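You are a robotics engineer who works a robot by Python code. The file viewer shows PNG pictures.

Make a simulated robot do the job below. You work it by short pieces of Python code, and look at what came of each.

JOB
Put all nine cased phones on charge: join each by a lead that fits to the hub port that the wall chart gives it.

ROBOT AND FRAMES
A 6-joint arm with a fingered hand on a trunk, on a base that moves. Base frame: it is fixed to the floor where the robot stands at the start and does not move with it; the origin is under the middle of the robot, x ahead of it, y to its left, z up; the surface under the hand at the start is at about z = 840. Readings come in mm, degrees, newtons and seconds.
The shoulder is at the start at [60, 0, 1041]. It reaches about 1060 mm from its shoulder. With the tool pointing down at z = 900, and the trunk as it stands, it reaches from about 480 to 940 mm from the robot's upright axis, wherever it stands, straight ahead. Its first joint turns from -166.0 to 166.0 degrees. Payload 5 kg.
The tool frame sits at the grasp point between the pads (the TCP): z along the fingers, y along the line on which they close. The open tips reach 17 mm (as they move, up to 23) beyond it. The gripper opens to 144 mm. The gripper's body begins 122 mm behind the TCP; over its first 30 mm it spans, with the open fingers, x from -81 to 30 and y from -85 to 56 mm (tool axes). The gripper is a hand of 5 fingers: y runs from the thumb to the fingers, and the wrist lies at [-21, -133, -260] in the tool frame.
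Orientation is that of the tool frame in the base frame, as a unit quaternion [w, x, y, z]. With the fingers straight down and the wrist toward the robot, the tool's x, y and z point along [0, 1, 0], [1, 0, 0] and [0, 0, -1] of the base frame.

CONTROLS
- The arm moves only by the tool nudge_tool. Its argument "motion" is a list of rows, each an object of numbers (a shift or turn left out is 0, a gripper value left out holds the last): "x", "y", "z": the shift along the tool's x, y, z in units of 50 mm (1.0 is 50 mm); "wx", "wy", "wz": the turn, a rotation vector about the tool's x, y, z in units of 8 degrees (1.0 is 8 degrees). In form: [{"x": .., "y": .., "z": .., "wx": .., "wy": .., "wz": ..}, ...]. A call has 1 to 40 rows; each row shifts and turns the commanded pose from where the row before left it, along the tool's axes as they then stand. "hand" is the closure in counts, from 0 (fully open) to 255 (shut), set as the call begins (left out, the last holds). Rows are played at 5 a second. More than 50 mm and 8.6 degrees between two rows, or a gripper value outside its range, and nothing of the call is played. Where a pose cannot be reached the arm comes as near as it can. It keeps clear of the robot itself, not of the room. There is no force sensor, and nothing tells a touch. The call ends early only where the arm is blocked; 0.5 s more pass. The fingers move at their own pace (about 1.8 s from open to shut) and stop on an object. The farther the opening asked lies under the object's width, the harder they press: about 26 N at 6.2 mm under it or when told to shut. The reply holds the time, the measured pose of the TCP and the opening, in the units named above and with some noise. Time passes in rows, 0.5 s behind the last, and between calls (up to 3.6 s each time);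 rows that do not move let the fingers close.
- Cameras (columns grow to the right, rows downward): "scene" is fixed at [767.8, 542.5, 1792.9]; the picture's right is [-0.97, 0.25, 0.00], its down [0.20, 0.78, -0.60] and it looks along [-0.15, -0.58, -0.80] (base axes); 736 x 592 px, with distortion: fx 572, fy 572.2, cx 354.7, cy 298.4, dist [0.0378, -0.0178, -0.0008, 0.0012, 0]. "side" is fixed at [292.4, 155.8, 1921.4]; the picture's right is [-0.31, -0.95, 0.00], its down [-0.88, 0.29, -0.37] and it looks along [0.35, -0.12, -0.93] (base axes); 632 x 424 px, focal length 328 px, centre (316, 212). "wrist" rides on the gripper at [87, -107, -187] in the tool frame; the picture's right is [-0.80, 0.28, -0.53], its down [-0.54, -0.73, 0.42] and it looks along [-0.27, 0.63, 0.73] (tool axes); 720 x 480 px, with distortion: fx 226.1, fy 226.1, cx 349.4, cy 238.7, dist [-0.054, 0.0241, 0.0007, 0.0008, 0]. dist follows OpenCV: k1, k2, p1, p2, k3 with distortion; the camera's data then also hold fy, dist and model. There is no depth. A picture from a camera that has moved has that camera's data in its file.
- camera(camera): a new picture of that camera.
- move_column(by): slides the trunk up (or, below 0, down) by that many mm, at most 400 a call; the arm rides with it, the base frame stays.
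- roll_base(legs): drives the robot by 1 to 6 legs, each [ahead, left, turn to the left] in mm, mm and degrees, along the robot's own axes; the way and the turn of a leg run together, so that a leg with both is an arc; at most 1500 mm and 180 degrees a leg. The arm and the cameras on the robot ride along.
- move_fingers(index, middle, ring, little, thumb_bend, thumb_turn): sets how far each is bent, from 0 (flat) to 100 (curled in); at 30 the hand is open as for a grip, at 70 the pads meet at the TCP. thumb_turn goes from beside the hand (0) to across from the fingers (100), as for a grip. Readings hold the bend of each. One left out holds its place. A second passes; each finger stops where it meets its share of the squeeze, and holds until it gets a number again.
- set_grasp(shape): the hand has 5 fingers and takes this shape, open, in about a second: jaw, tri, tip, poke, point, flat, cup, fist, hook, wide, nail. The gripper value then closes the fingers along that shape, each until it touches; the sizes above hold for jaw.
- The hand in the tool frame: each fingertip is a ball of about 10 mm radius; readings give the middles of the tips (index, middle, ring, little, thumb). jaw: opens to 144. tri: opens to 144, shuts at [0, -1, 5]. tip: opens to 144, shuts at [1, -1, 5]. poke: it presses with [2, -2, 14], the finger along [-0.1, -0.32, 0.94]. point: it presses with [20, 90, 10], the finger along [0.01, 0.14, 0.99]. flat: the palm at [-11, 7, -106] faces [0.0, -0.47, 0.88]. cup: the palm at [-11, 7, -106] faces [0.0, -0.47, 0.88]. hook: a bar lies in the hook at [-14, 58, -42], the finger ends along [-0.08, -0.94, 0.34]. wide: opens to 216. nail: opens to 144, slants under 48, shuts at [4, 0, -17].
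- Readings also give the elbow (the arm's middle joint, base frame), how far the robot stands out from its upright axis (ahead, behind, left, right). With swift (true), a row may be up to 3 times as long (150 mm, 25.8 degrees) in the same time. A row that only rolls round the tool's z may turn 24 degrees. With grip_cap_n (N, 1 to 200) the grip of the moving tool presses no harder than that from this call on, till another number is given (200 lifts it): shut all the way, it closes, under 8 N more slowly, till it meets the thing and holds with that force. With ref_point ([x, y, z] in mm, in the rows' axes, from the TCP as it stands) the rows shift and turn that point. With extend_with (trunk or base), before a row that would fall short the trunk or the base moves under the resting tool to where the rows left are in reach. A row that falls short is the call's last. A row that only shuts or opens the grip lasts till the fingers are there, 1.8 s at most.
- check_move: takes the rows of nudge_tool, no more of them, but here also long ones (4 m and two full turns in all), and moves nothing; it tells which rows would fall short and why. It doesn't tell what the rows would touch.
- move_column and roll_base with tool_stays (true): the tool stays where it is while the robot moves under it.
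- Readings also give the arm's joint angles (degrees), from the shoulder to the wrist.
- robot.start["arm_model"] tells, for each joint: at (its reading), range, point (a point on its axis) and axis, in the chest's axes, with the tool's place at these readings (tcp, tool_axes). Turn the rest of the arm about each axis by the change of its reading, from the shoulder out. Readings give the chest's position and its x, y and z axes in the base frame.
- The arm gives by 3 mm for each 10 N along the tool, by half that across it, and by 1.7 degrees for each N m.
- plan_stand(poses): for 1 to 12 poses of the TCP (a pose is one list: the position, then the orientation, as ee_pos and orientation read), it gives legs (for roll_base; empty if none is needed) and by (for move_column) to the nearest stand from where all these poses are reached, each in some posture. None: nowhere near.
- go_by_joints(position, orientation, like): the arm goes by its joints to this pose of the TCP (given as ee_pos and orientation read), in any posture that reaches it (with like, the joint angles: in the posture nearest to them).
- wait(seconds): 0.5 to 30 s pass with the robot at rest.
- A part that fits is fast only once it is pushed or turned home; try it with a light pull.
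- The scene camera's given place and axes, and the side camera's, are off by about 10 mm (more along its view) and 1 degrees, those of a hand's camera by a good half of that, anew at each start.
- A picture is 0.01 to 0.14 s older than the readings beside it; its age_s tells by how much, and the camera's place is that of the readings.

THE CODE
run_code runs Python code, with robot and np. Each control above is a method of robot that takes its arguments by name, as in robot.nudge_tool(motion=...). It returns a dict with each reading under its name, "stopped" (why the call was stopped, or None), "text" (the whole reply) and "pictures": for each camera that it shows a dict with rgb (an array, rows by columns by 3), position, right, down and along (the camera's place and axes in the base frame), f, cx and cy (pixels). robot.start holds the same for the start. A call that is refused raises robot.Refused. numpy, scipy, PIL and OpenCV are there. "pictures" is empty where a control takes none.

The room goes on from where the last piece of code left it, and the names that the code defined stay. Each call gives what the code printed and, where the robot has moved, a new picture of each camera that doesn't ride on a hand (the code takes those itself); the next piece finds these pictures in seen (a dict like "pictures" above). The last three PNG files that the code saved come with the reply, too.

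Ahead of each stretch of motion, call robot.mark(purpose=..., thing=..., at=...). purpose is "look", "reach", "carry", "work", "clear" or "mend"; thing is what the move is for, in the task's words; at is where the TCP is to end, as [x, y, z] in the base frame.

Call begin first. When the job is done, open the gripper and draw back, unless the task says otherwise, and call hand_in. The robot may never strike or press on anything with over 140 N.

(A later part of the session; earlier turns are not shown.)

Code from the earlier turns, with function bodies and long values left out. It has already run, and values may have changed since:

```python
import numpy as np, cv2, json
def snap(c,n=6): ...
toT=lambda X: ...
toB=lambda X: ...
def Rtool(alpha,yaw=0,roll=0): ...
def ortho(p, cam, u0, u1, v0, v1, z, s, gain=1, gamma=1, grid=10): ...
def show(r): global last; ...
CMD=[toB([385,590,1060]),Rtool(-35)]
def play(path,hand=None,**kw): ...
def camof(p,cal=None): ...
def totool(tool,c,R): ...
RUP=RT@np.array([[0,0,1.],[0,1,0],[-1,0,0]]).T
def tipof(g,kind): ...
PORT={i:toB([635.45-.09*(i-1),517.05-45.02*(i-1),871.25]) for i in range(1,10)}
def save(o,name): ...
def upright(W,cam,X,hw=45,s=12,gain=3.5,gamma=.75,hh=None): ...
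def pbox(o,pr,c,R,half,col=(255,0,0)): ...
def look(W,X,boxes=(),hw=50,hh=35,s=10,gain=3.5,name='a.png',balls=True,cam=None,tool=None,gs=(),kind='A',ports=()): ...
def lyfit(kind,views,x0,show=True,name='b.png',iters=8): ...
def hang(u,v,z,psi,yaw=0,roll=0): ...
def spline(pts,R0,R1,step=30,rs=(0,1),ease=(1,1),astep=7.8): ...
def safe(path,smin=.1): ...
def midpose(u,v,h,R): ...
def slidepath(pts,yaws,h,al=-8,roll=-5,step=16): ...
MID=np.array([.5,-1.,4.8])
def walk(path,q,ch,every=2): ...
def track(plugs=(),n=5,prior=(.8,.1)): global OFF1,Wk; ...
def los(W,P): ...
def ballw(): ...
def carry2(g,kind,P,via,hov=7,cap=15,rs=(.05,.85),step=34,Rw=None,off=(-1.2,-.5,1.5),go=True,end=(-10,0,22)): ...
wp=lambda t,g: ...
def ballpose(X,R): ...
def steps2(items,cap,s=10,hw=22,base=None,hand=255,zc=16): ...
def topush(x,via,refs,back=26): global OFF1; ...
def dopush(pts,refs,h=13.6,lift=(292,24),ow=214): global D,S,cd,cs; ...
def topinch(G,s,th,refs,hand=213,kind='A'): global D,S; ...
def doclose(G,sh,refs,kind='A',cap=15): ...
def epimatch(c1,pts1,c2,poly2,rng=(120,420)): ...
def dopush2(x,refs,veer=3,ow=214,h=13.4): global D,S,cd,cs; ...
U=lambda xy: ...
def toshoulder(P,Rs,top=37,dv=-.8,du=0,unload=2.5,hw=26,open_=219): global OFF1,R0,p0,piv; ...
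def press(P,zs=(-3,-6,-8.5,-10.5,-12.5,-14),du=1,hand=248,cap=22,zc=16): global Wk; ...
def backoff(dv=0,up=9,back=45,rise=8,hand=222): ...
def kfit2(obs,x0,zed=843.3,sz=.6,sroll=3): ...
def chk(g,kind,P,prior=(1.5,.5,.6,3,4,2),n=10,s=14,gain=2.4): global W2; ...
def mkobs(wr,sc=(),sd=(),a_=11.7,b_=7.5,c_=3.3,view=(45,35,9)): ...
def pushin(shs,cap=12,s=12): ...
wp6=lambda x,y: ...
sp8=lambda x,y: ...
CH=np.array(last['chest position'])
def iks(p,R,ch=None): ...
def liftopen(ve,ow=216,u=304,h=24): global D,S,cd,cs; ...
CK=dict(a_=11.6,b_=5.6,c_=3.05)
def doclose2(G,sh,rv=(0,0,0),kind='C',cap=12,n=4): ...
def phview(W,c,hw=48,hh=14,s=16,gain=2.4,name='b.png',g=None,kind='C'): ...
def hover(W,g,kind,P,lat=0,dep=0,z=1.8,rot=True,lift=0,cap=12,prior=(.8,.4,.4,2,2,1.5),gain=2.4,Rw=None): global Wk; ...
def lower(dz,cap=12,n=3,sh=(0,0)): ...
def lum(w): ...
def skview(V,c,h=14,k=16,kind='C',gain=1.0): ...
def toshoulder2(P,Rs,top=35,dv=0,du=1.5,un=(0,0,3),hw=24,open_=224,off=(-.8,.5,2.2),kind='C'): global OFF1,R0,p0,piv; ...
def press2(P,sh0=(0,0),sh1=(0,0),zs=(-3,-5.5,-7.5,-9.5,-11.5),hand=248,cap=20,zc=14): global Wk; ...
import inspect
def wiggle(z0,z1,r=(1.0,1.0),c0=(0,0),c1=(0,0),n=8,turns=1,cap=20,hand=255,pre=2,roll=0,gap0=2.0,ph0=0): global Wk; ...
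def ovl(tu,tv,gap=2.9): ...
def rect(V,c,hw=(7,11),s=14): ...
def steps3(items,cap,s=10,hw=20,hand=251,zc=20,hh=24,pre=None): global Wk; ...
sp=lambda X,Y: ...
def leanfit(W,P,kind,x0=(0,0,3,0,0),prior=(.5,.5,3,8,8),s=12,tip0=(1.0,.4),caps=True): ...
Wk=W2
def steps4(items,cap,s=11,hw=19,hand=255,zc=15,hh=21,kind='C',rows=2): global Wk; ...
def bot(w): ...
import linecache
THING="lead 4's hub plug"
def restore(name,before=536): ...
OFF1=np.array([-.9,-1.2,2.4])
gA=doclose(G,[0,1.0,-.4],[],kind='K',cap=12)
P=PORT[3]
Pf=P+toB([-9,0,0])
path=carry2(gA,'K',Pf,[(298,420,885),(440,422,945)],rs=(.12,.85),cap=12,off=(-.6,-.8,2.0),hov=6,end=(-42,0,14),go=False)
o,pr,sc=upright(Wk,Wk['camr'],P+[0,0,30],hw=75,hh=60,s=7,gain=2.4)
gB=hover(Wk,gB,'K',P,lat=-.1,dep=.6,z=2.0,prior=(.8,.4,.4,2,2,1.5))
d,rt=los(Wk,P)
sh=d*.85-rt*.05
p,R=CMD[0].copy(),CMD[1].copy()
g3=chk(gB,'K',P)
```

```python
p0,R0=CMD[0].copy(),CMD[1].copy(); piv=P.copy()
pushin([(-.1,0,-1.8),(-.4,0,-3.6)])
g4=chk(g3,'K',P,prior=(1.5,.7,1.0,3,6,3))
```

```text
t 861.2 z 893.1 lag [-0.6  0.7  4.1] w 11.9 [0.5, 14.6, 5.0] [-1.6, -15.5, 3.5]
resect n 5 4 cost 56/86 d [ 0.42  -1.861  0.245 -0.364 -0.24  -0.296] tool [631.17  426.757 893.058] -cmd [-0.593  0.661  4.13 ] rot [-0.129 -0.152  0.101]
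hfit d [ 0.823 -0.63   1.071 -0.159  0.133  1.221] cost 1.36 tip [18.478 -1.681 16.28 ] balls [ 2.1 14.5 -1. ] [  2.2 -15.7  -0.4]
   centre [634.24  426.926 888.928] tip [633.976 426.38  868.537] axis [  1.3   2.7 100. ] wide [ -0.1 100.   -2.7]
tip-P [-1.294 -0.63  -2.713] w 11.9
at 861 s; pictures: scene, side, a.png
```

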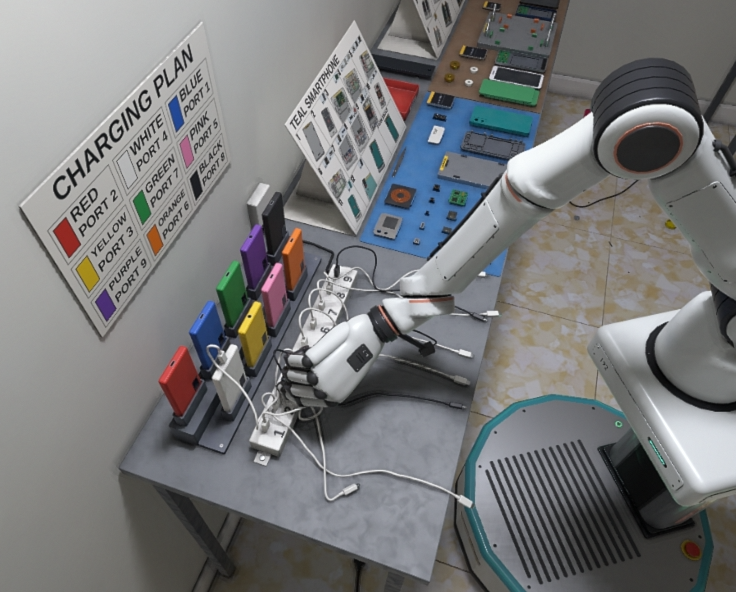

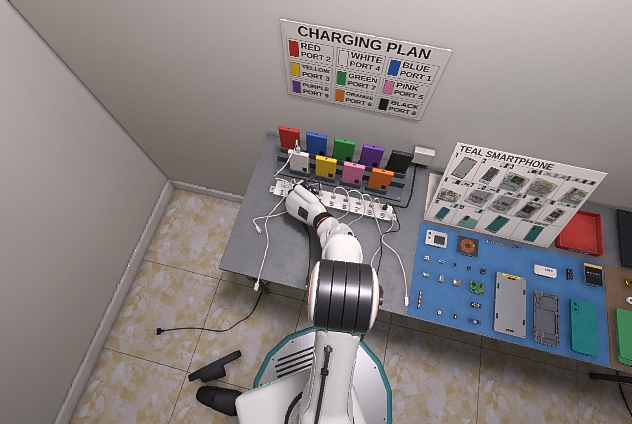

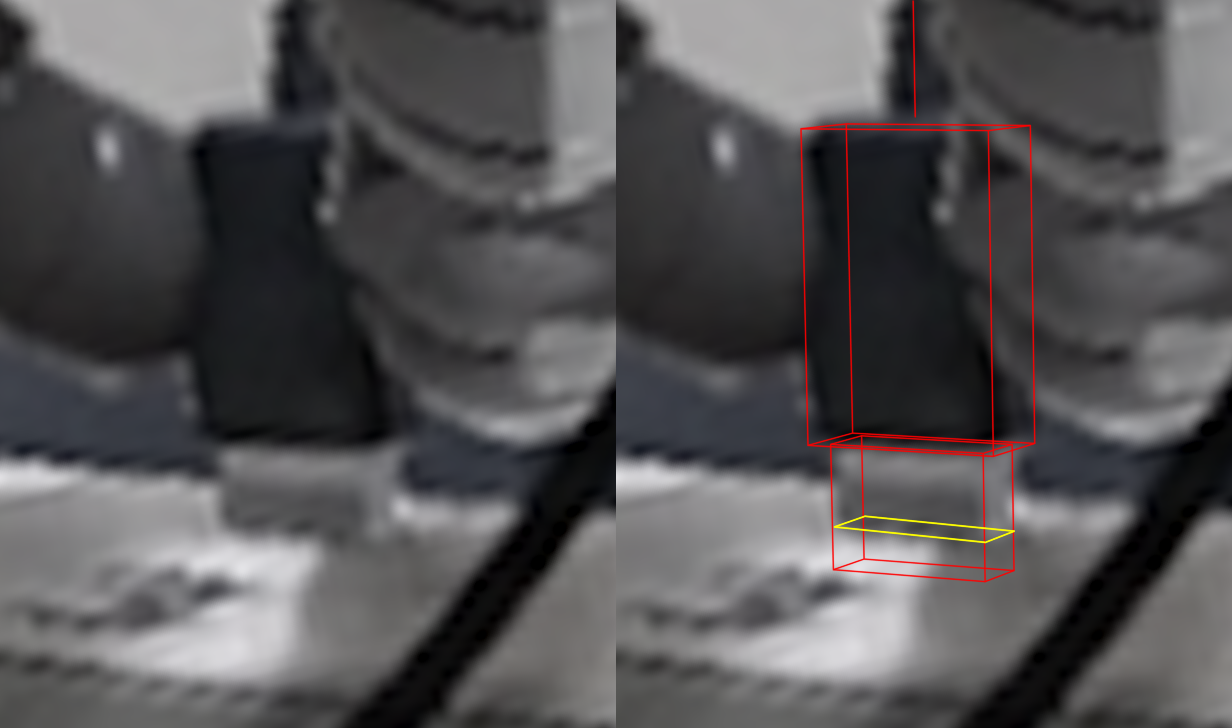

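```python
piv=P+[0,0,20]
steps2([((-.7,-.3,-6.0),(1.2,0,0))],cap=12,s=14)
g4=chk(g4,'K',P,prior=(1.5,.7,.3,3,6,3))
```

```text
(-0.7, -0.3, -6.0) (1.2, 0, 0) t 861.9 z 891.9 lag [-0.7  0.5  5.4] w 11.9 [0.5, 14.6, 5.0] [-1.6, -15.5, 3.5]
resect n 6 4 cost 38/80 d [ 0.222 -0.857 -0.58  -0.113 -0.112  0.015] tool [630.757 426.267 891.864] -cmd [-0.706  0.497  5.356] rot [-0.282 -0.109  0.171]
hfit d [ 0.659  0.057  0.026 -0.261 -0.05   0.333] cost 1.13 tip [17.934 -1.688 15.903] balls [ 1.5 14.4 -0.9] [  1.4 -15.8  -0.5]
   centre [633.807 426.578 888.394] tip [633.545 426.286 867.998] axis [  1.3   1.4 100. ] wide [  0.2 100.   -1.4]
tip-P [-1.725 -0.724 -3.252] w 11.9
at 862 s; pictures: scene, side, a.png
```

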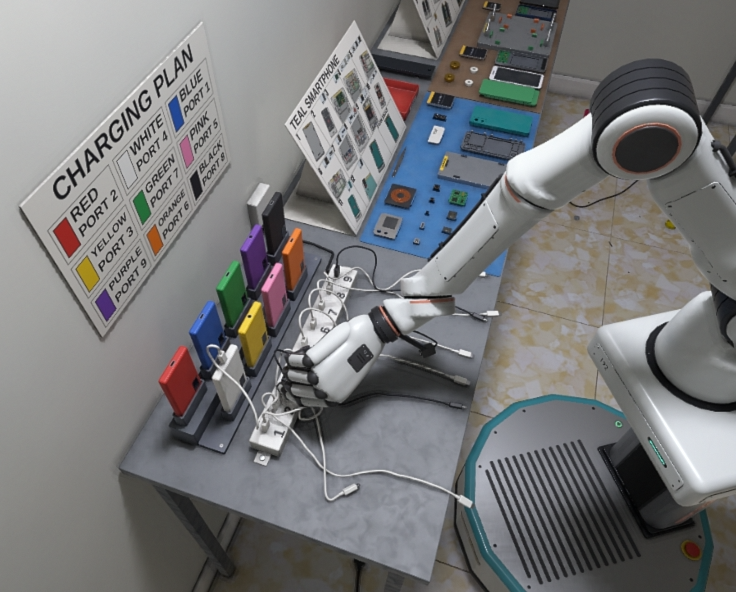

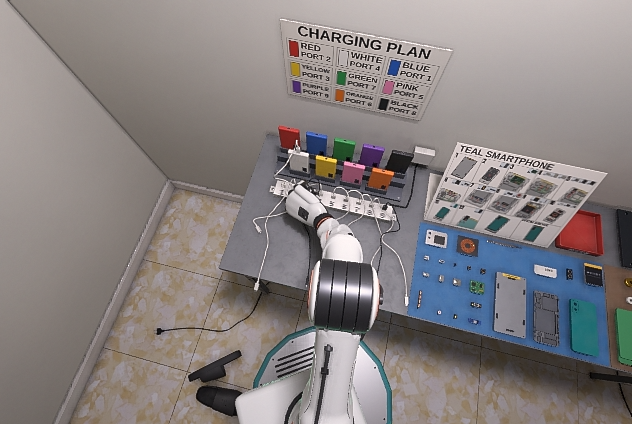

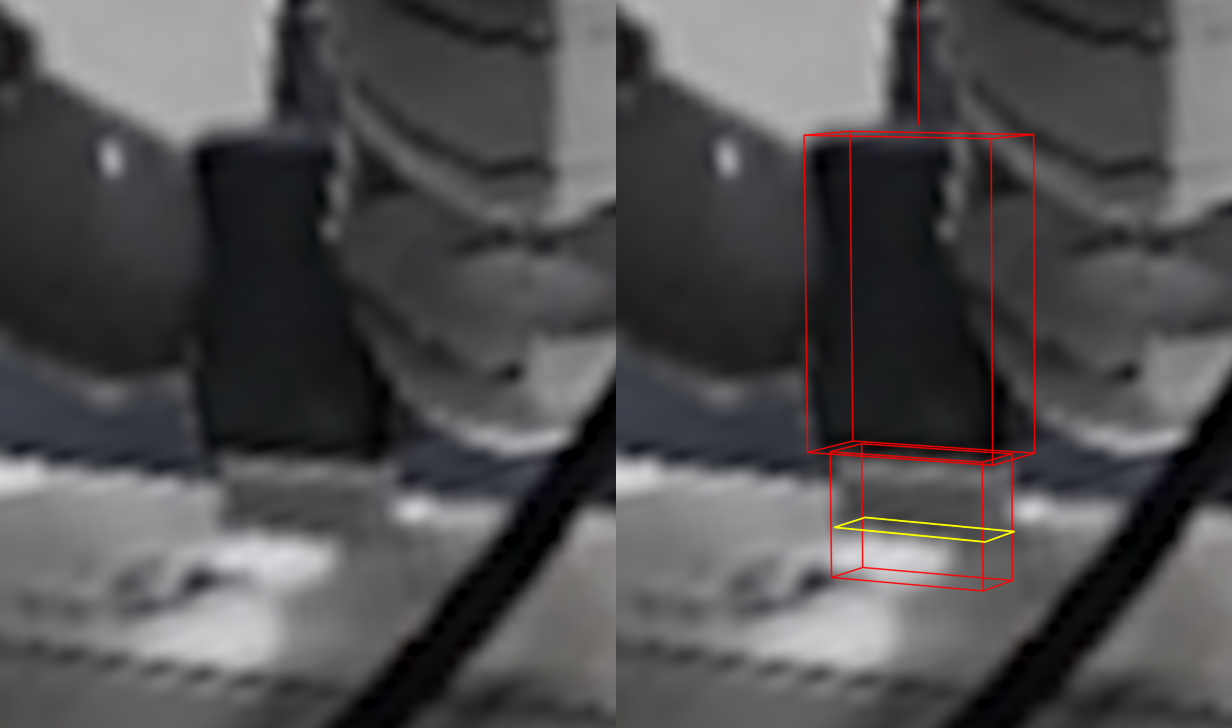

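```python
toshoulder2(P,Rtool(55,-.5,5),top=37.5,dv=-.8,du=.4,un=(0,0,3.0),off=(-.4,.3,1.5),open_=219,kind='K')
```

```text
rows 8 jstep 1 smin 0.31 [ 26.  38. 118. -33. -57. -31.] [ 26.  41. 118. -30. -56. -29.] cam z 917
t 863.7 T [632.243 427.412 912.6  ] alpha 55.0 y [0.005 0.996 0.086] w 18.2 stop None q [26.2, 37.5, 0.0, 118.1, -33.5, -56.1, -28.5] chest [50.7, 202.5, 1168.2]
   n 8 cmd [632.603 426.639 910.733] meas-cmd [-0.36   0.772  1.867] rot [-0.091  0.121  0.223] tips [0.8, 20.0, 5.8] [-0.5, -21.9, 4.8]
resect n 5 3 cost 16/74 d [ 1.977 -0.37  -0.277  0.035 -0.021 -0.027] tool [632.349 426.735 913.292] -cmd [-0.254  0.095  2.559] rot [-0.154  0.162  0.13 ]
balls [ 1.496 19.961 39.751] [  1.147 -21.926  37.845]
at 864 s; pictures: scene, side, b.png
```

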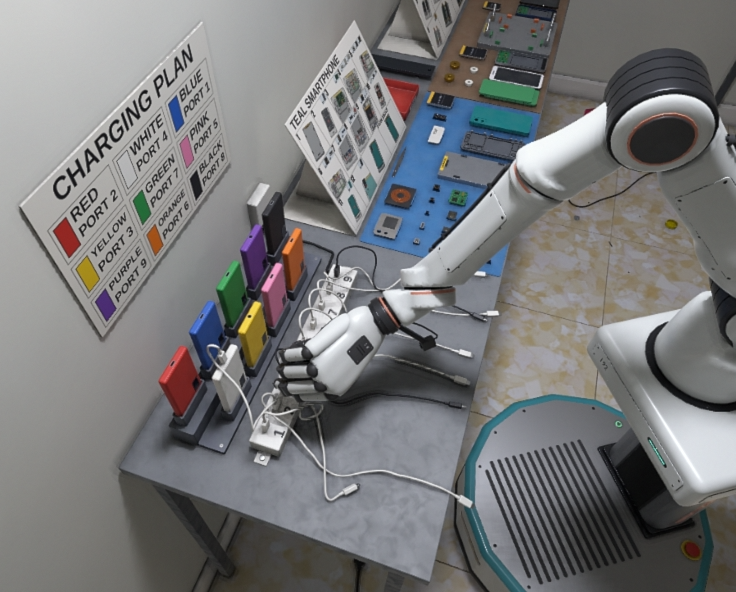

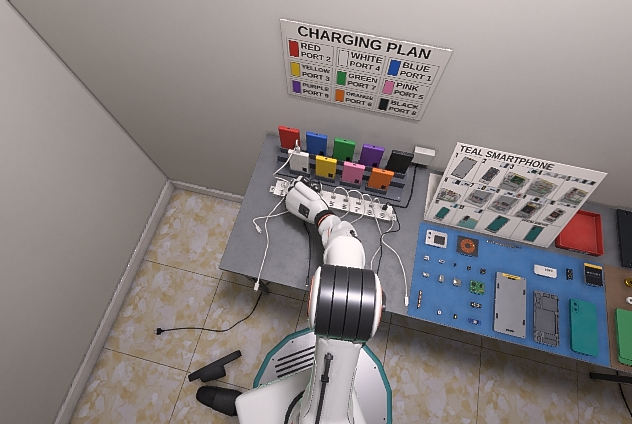

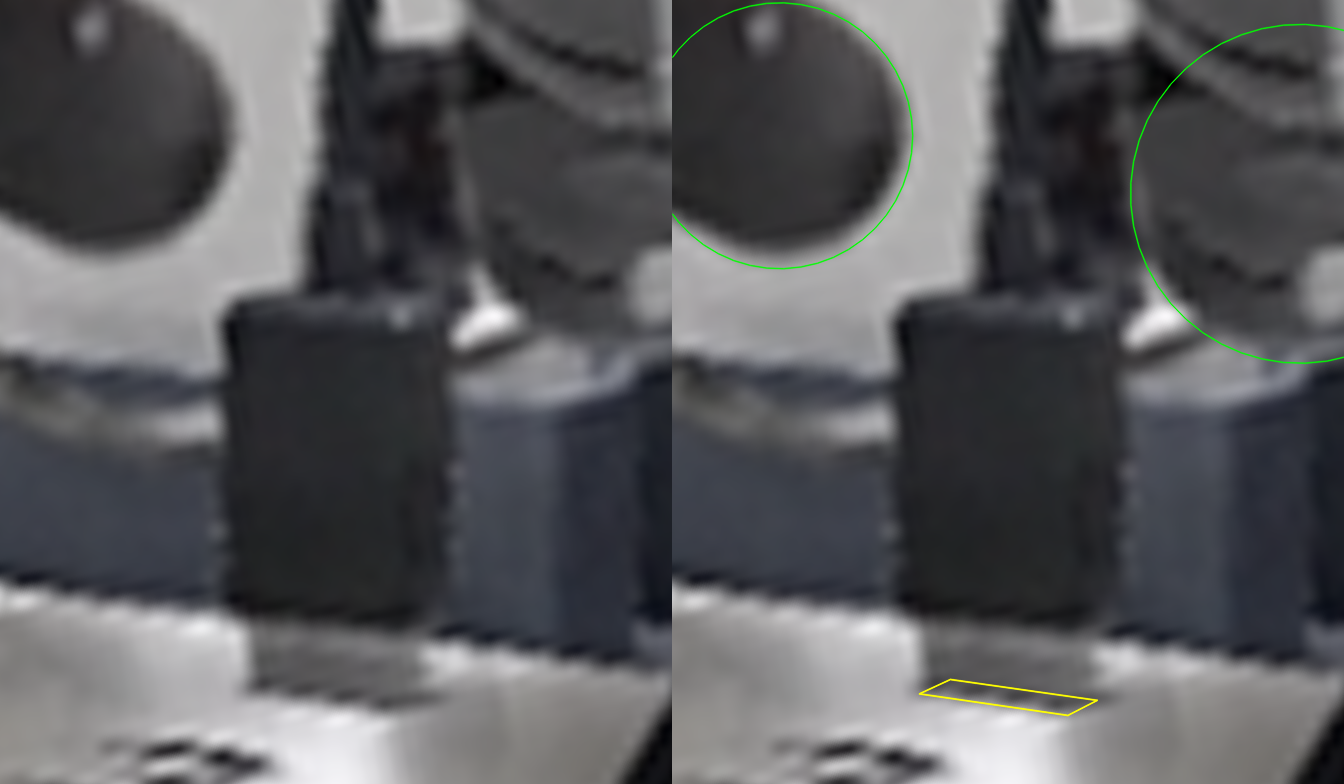

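```python
press(P,zs=(-3.5,-6.5,-9.5,-12,-14,-15.5),du=.3)
save(bot(Wk),'b.png')
```

```text
rows 9 jstep 1 smin 0.31 [ 26.  38. 117. -33. -58. -30.] [ 26.  40. 118. -32. -56. -29.] cam z 922
t 866.4 T [634.071 427.164 904.4  ] alpha 55.7 y [0.004 0.996 0.089] w 0.2 stop None q [26.3, 39.3, 0.0, 117.5, -32.1, -57.7, -29.7] chest [49.8, 202.8, 1168.3]
   n 9 cmd [632.903 426.639 895.233] meas-cmd [1.167 0.525 9.167] rot [ 0.123 -0.617  0.194] tips [1.0, 10.3, 6.7] [-1.5, -12.0, 3.7]
resect n 5 4 cost 21/74 d [ 0.151 -1.701 -0.72  -0.008 -0.101 -0.063] tool [633.825 427.379 904.017] -cmd [0.922 0.739 8.784] rot [-0.026 -0.546  0.257]
at 866 s; pictures: scene, side, a.png, b.png
```

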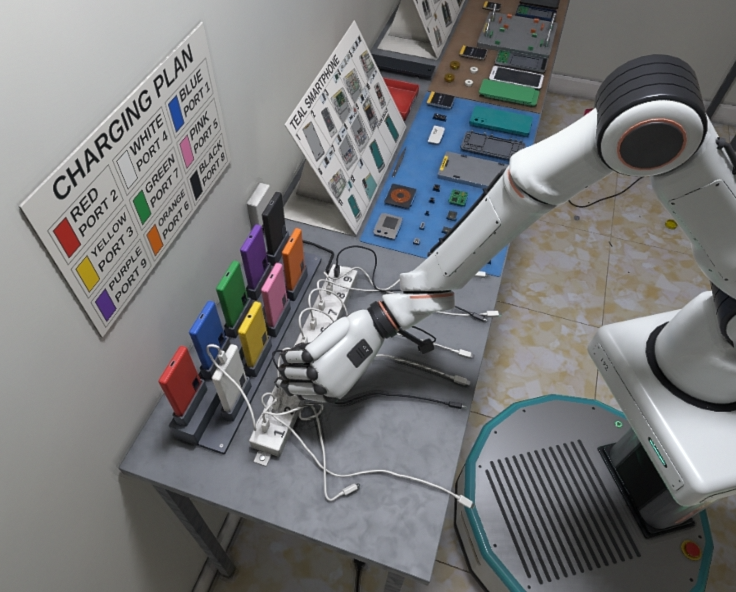

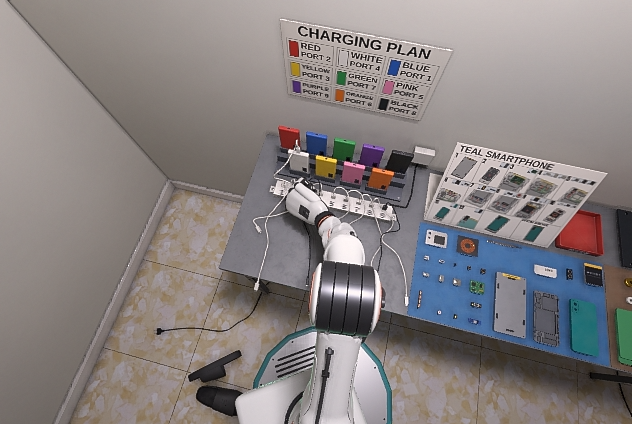

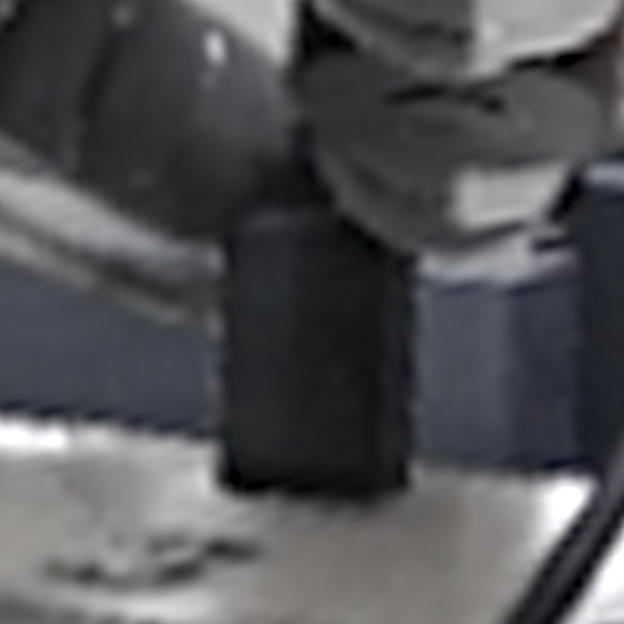

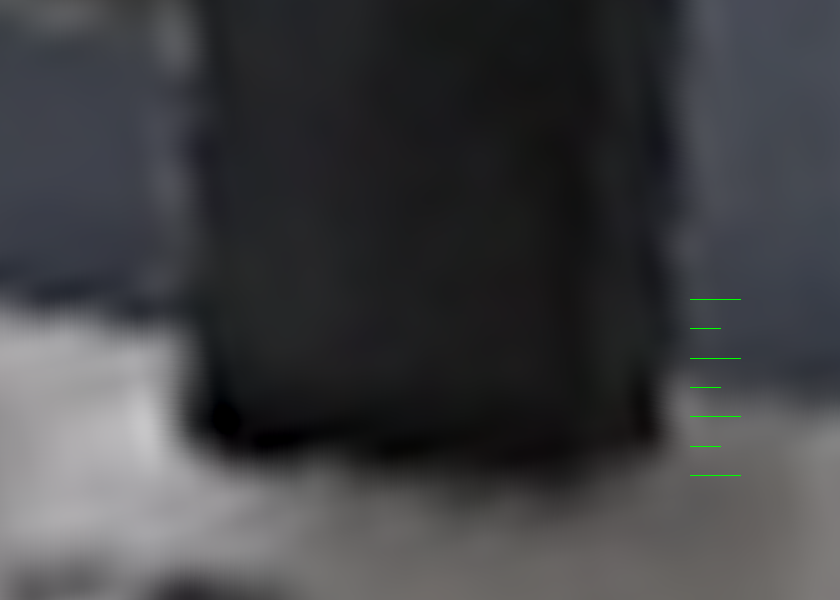

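```python
backoff(dv=-4,up=11,back=42,rise=12)
track(n=16)
ims=[]
for i,k in ((1,'A'),(2,'A'),(3,'K'),(4,'A'),(5,'A')):
    o,pr,sc=upright(Wk,Wk['camr'],PORT[i]+[0,0,13],hw=12,hh=19,s=15,gain=2.4)
    o2=o.copy(); pbox(o2,pr,PORT[i]+[0,0,12.3],RUP,np.array([11.8,7.7,3.4]),(255,0,0)); ims.append(np.vstack([o,o2]))
save(np.hstack(ims),'a.png')
S=snap('scene',12); cs=camof(S); D=snap('side',12); cd=camof(D)
save(ortho(S,cs,270,680,200,560,843,3,grid=20),'b.png')
save(np.clip((Wk['f32']*2.2/255),0,1).__pow__(.8).__mul__(255).astype(np.uint8),'c.png')
```

```text
rows 5 jstep 4 smin 0.31 [ 26.  33. 118. -33. -59. -31.] [ 26.  39. 126. -30. -57. -29.] cam z 928
t 868.0 T [590.802 423.359 920.2  ] alpha 55.1 y [0.005 0.996 0.086] w 18.4 stop None q [26.1, 33.0, 0.0, 125.9, -30.3, -58.8, -31.1] chest [50.7, 202.5, 1168.2]
   n 5 cmd [590.903 422.639 918.233] meas-cmd [-0.101  0.72   1.967] rot [-0.046 -0.027  0.202] tips [0.5, 20.5, 6.7] [-0.2, -21.3, 4.0]
resect n 12 4 cost 27/94 d [ 0.59  -0.628 -0.054  0.004 -0.122  0.027] tool [590.645 422.795 920.228] -cmd [-0.258  0.155  1.995] rot [-0.182  0.044  0.088]
at 868 s; pictures: scene, side, a.png, b.png, c.png
```

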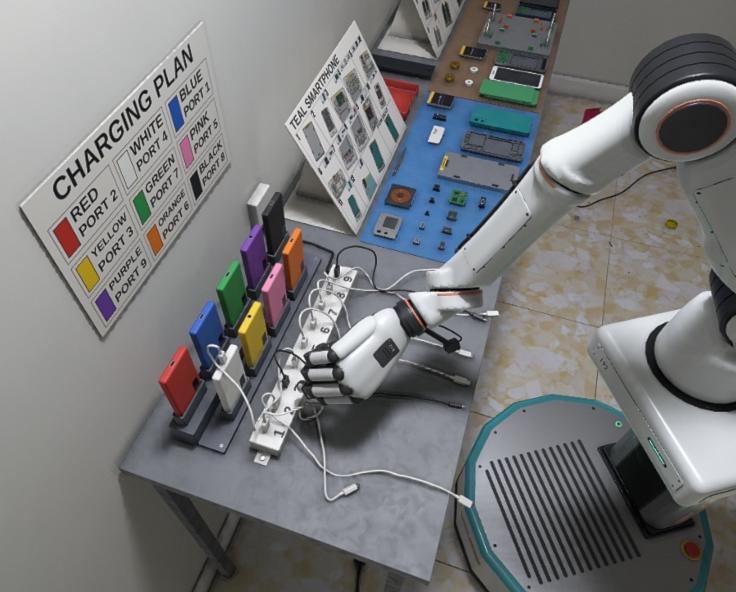

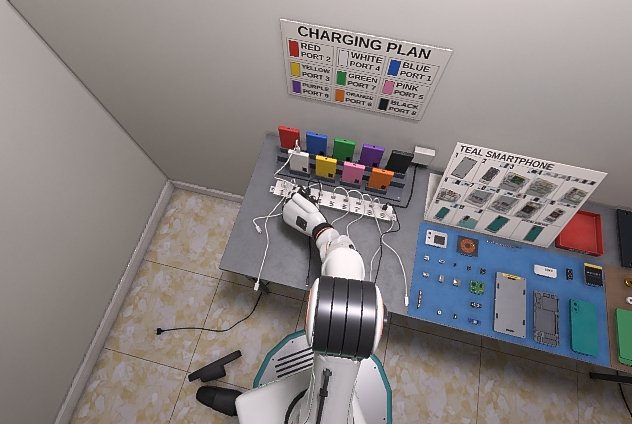

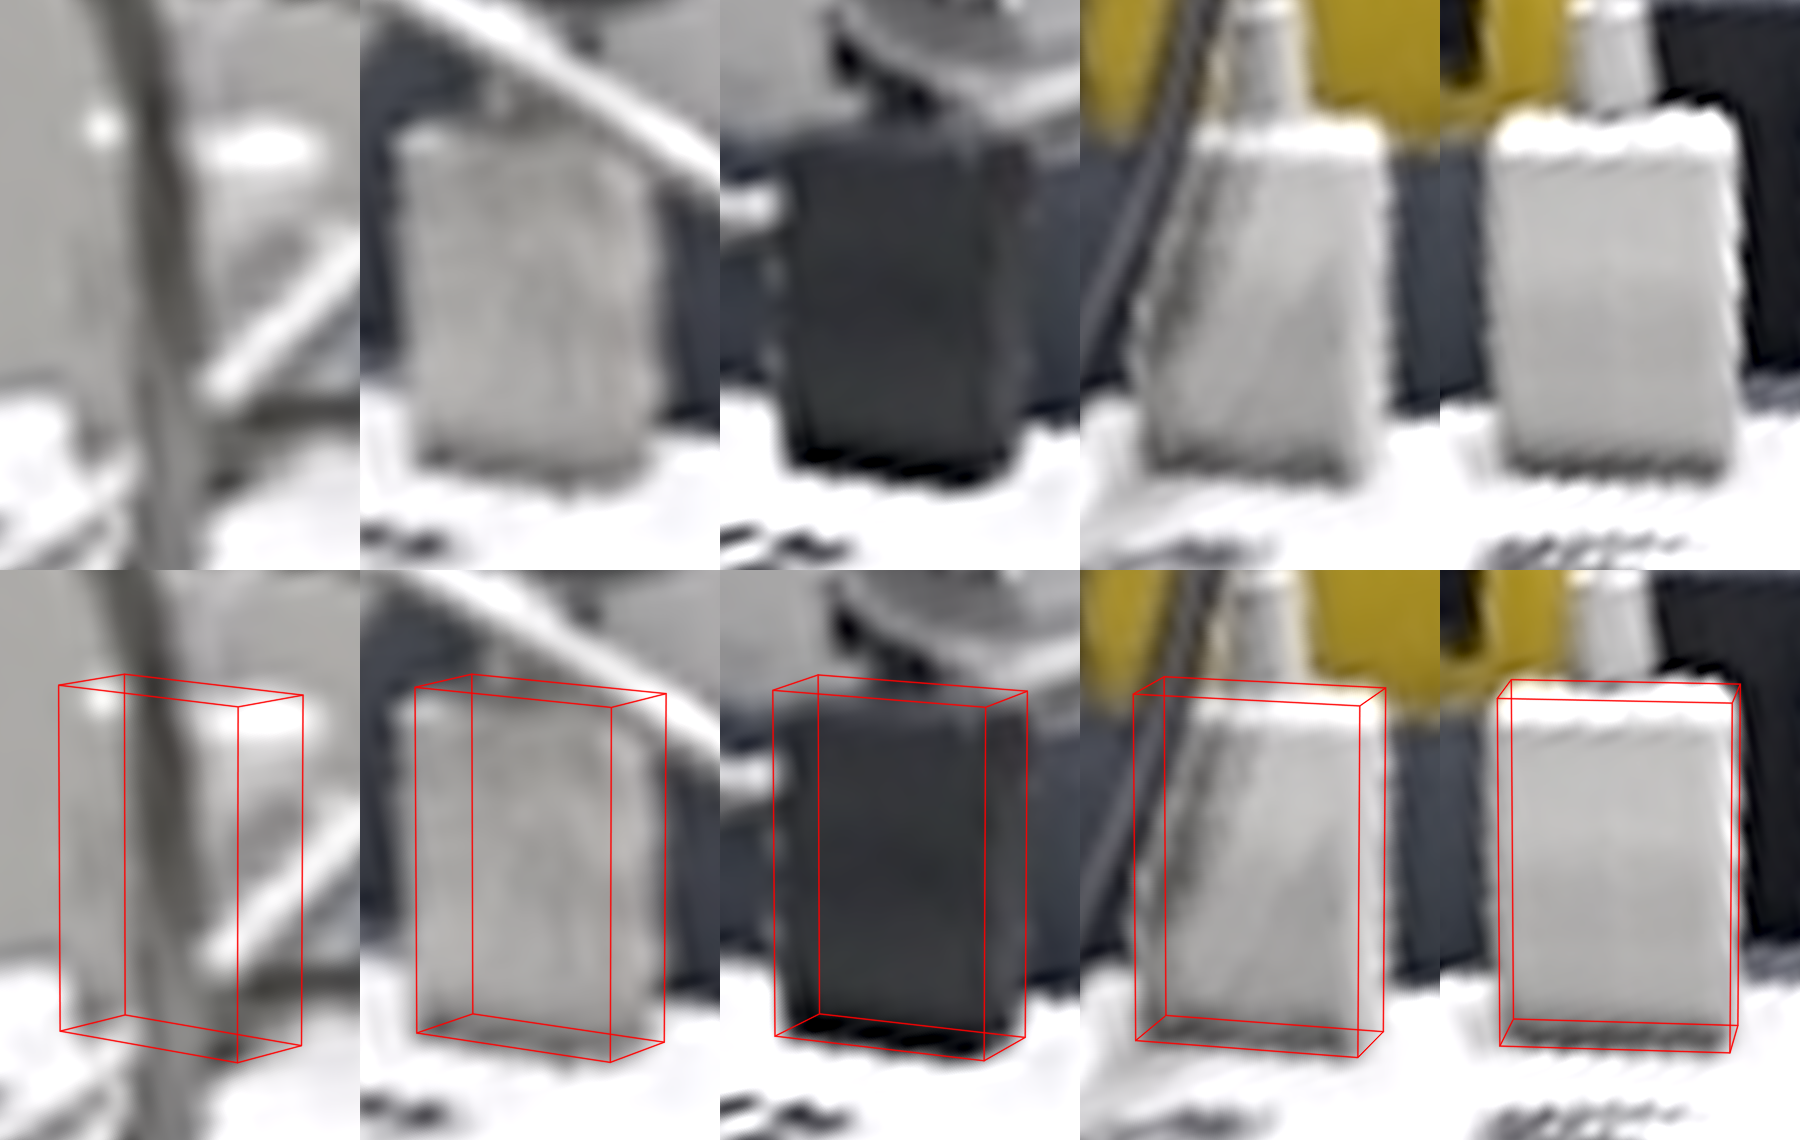

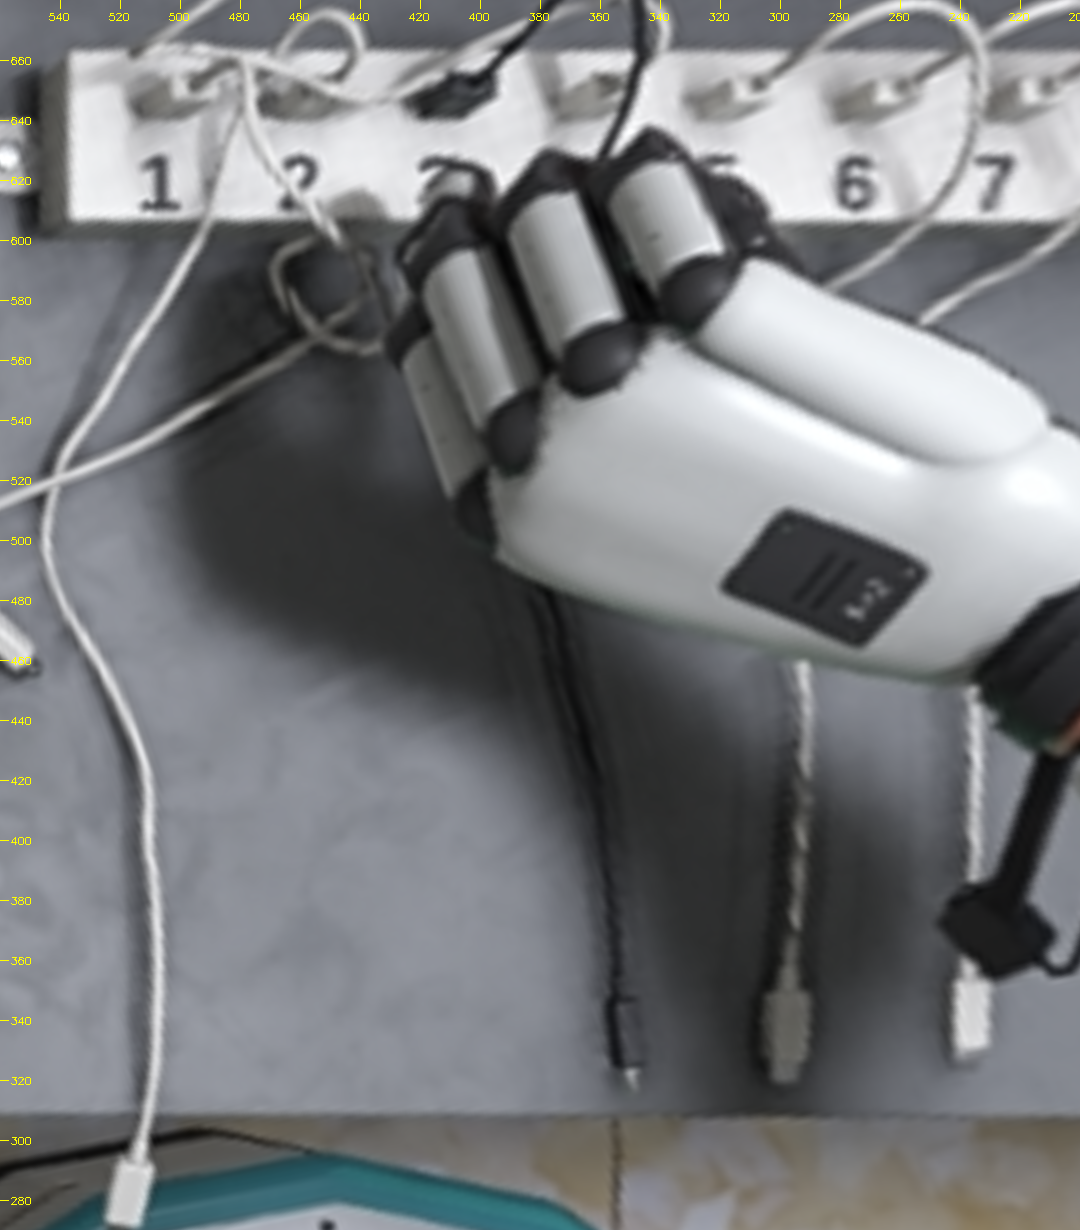

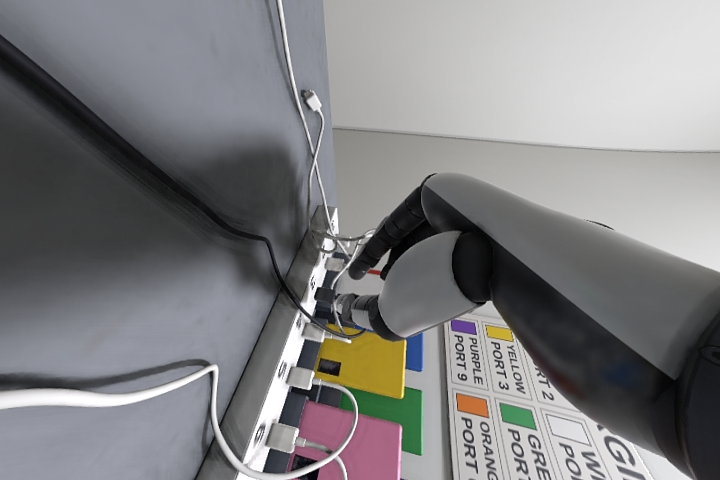

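```python
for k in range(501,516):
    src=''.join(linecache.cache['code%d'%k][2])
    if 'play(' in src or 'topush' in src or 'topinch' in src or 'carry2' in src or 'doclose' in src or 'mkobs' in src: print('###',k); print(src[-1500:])
xB4=lyfit('B',[(S,cs),(D,cd)],[336,352,4],name='a.png'); print(CK); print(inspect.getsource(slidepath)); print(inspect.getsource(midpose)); print(MID)
```

```text
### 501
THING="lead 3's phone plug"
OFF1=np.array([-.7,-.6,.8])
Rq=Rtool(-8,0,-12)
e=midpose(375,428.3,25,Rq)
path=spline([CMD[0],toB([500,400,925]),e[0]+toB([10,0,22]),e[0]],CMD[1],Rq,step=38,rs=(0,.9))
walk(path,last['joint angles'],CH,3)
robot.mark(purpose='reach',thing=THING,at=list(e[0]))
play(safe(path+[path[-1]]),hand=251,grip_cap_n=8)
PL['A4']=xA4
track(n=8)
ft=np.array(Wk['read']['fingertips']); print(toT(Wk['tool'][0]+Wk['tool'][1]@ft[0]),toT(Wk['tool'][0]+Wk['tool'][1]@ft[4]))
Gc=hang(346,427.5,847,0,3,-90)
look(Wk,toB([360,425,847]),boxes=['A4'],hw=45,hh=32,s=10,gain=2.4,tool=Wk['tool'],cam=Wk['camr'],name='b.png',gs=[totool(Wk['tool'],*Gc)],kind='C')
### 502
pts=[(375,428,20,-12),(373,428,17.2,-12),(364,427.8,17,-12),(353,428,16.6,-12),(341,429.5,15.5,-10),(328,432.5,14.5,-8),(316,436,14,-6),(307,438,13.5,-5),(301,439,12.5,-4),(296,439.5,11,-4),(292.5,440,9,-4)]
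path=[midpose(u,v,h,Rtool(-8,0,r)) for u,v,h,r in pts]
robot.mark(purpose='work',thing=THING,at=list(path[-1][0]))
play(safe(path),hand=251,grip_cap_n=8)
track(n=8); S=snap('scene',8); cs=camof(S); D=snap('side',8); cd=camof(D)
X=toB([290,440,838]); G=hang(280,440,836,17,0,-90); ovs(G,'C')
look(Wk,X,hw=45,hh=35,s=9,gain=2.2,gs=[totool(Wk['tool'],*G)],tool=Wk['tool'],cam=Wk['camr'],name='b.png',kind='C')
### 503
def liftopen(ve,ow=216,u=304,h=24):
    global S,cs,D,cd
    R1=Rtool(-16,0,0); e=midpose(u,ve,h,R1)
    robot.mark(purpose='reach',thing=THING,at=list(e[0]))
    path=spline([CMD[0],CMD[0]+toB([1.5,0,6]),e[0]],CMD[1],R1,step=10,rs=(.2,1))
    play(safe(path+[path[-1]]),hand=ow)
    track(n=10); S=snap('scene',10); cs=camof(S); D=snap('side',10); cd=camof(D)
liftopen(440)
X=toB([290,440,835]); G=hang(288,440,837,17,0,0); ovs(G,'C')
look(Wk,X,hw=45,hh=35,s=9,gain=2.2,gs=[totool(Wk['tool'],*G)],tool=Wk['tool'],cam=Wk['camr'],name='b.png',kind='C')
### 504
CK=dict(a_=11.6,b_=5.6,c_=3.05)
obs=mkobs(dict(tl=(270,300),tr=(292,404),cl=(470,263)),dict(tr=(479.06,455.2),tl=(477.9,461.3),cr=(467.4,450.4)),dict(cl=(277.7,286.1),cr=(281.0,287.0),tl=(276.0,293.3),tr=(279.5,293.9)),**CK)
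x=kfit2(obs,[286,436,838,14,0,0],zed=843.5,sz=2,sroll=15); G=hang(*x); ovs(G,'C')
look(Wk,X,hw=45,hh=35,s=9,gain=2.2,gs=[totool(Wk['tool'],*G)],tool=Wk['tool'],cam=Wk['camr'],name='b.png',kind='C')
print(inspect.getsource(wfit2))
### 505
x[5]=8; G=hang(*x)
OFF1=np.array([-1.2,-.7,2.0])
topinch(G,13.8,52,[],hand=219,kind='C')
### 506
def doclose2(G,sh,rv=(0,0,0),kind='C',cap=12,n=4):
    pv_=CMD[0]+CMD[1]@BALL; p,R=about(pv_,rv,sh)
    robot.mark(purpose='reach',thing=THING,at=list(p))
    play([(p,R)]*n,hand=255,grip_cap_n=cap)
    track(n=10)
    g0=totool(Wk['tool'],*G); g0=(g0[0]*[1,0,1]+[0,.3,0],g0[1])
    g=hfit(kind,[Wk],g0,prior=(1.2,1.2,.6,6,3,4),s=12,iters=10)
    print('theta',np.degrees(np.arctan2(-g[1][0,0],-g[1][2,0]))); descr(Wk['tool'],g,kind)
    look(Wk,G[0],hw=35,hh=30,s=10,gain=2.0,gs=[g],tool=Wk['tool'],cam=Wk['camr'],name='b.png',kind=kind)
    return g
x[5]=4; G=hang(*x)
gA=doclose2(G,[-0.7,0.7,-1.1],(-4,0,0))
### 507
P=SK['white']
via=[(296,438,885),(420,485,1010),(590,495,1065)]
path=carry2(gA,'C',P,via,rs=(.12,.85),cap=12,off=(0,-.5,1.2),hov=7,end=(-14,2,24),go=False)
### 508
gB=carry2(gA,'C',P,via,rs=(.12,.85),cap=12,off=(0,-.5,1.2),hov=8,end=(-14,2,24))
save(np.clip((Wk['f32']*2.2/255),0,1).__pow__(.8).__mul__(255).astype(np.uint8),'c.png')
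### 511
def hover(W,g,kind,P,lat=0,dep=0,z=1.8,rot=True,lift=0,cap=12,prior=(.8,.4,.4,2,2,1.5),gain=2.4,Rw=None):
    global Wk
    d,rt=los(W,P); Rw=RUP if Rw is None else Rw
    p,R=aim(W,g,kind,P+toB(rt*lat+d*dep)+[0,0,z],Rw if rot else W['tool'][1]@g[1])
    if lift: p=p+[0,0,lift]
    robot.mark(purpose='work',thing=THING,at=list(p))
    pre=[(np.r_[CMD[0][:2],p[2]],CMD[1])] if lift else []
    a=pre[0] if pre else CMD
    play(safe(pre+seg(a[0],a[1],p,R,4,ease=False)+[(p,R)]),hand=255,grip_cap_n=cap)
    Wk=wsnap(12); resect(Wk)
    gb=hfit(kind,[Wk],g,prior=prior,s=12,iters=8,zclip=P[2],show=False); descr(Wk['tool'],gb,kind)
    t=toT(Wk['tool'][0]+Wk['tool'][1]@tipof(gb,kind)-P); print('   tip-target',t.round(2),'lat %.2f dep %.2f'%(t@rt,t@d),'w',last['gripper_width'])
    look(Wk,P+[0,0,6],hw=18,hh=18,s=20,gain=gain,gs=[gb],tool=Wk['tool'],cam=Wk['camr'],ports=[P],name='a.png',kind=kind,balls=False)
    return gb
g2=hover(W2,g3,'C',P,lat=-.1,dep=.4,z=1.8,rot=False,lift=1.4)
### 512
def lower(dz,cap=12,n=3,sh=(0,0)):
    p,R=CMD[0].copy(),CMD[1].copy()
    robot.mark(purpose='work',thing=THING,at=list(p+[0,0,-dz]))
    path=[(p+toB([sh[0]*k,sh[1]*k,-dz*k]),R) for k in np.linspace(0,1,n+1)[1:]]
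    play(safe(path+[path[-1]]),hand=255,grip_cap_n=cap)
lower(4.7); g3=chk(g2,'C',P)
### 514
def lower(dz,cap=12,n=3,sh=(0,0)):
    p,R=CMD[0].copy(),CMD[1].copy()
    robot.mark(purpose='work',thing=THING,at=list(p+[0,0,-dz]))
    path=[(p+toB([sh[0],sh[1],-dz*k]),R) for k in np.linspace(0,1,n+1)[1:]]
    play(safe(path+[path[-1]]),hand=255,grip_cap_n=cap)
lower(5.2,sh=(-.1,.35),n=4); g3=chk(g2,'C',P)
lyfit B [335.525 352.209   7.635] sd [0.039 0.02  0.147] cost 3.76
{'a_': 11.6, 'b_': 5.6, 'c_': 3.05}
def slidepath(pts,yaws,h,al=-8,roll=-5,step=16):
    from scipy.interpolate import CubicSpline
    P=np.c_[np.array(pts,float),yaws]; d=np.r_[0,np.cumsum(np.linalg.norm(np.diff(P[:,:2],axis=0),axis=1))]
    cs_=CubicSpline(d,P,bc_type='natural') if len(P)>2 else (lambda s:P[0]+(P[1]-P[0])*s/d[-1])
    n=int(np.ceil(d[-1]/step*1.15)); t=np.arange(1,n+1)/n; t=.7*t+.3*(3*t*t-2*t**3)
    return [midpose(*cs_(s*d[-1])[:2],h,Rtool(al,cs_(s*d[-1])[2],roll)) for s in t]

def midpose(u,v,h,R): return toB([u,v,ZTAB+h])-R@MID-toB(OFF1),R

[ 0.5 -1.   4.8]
at 868 s; pictures: a.png
```

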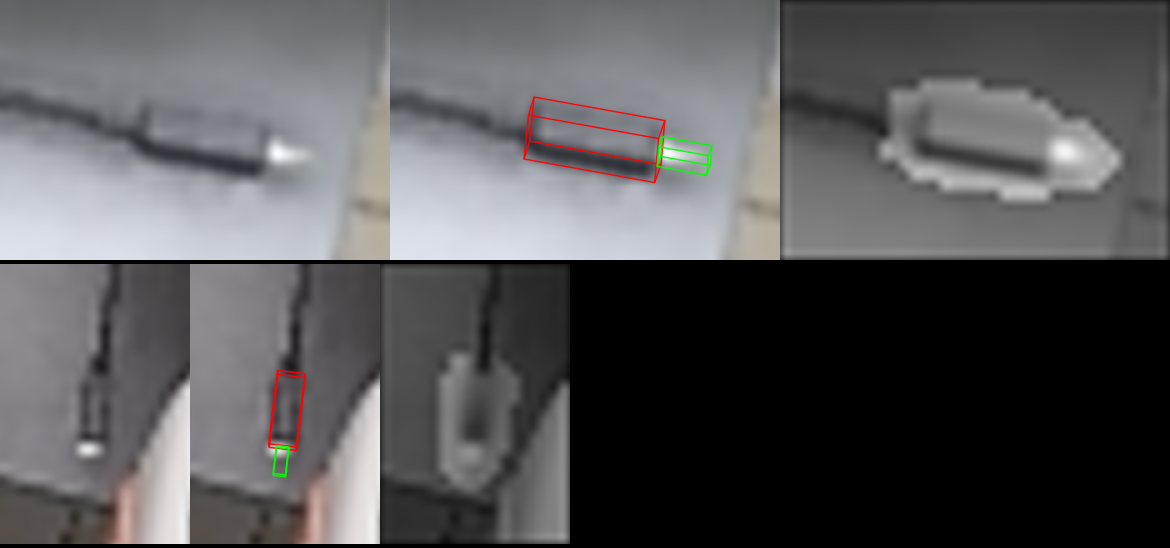

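```python
def topush3(x,via,back=25,off=(-1.1,-1.4,2.0),h=21,R=None):
    global OFF1
    OFF1=np.array(off); R=Rtool(-8,x[2]*.7,-4) if R is None else R
    e=midpose(x[0]+back*np.cos(np.radians(x[2])),x[1]+back*np.sin(np.radians(x[2])),h,R)
    path=spline([CMD[0]]+[toB(v) for v in via]+[e[0]+toB([10,0,22]),e[0]],CMD[1],R,step=38,rs=(0,.9))
    walk(path,last['joint angles'],CH,0)
    robot.mark(purpose='reach',thing=THING,at=list(e[0]))
    play(safe(path+[path[-1]]),hand=251,grip_cap_n=8)
    track(n=8)
    ft=np.array(Wk['read']['fingertips']); print('balls',toT(Wk['tool'][0]+Wk['tool'][1]@ft[0]),toT(Wk['tool'][0]+Wk['tool'][1]@ft[4]))
THING="lead 4's phone plug"
topush3(xB4,[(500,395,925)])
Gc=hang(xB4[0],xB4[1],844.6,0,xB4[2],0)
look(Wk,toB([345,352,845]),hw=45,hh=32,s=10,gain=2.6,tool=Wk['tool'],cam=Wk['camr'],name='b.png',gs=[totool(Wk['tool'],*Gc)],kind='B')
```

```text
min {'slab': 9, 'leg': 200, 'slip': 843, 'hub': 38, 'ph': 105, 'wall': 260, 'ph2': 160, 'cords': -14, 'base': 567, 'floor': 873}
   rows 15 jstep 17 smin 0.24 [  27.   19.  119. -121.  -61.  -29.] [ 31.  31. 129. -33. -42.  74.] cam z 954
t 871.5 T [361.832 358.301 867.1  ] alpha -7.9 y [-0.095  0.993 -0.073] w 0.1 stop None q [30.3, 28.5, 0.0, 120.3, -120.0, -58.9, 71.2] chest [50.4, 202.5, 1168.2]
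   n 15 cmd [362.438 358.357 864.603] meas-cmd [-0.606 -0.056  2.497] rot [-0.19   0.298  0.086] tips [1.9, 6.7, 6.1] [-0.2, -9.1, 3.8]
resect n 19 0 cost 15/44 d [-0.132 -0.22   0.262  0.002 -0.034 -0.004] tool [360.776 357.733 867.031] -cmd [-1.662 -0.624  2.428] rot [-0.172  0.249  0.096]
balls [357.435 363.708 860.798] [361.319 348.392 863.909]
at 871 s; pictures: scene, side, b.png
```

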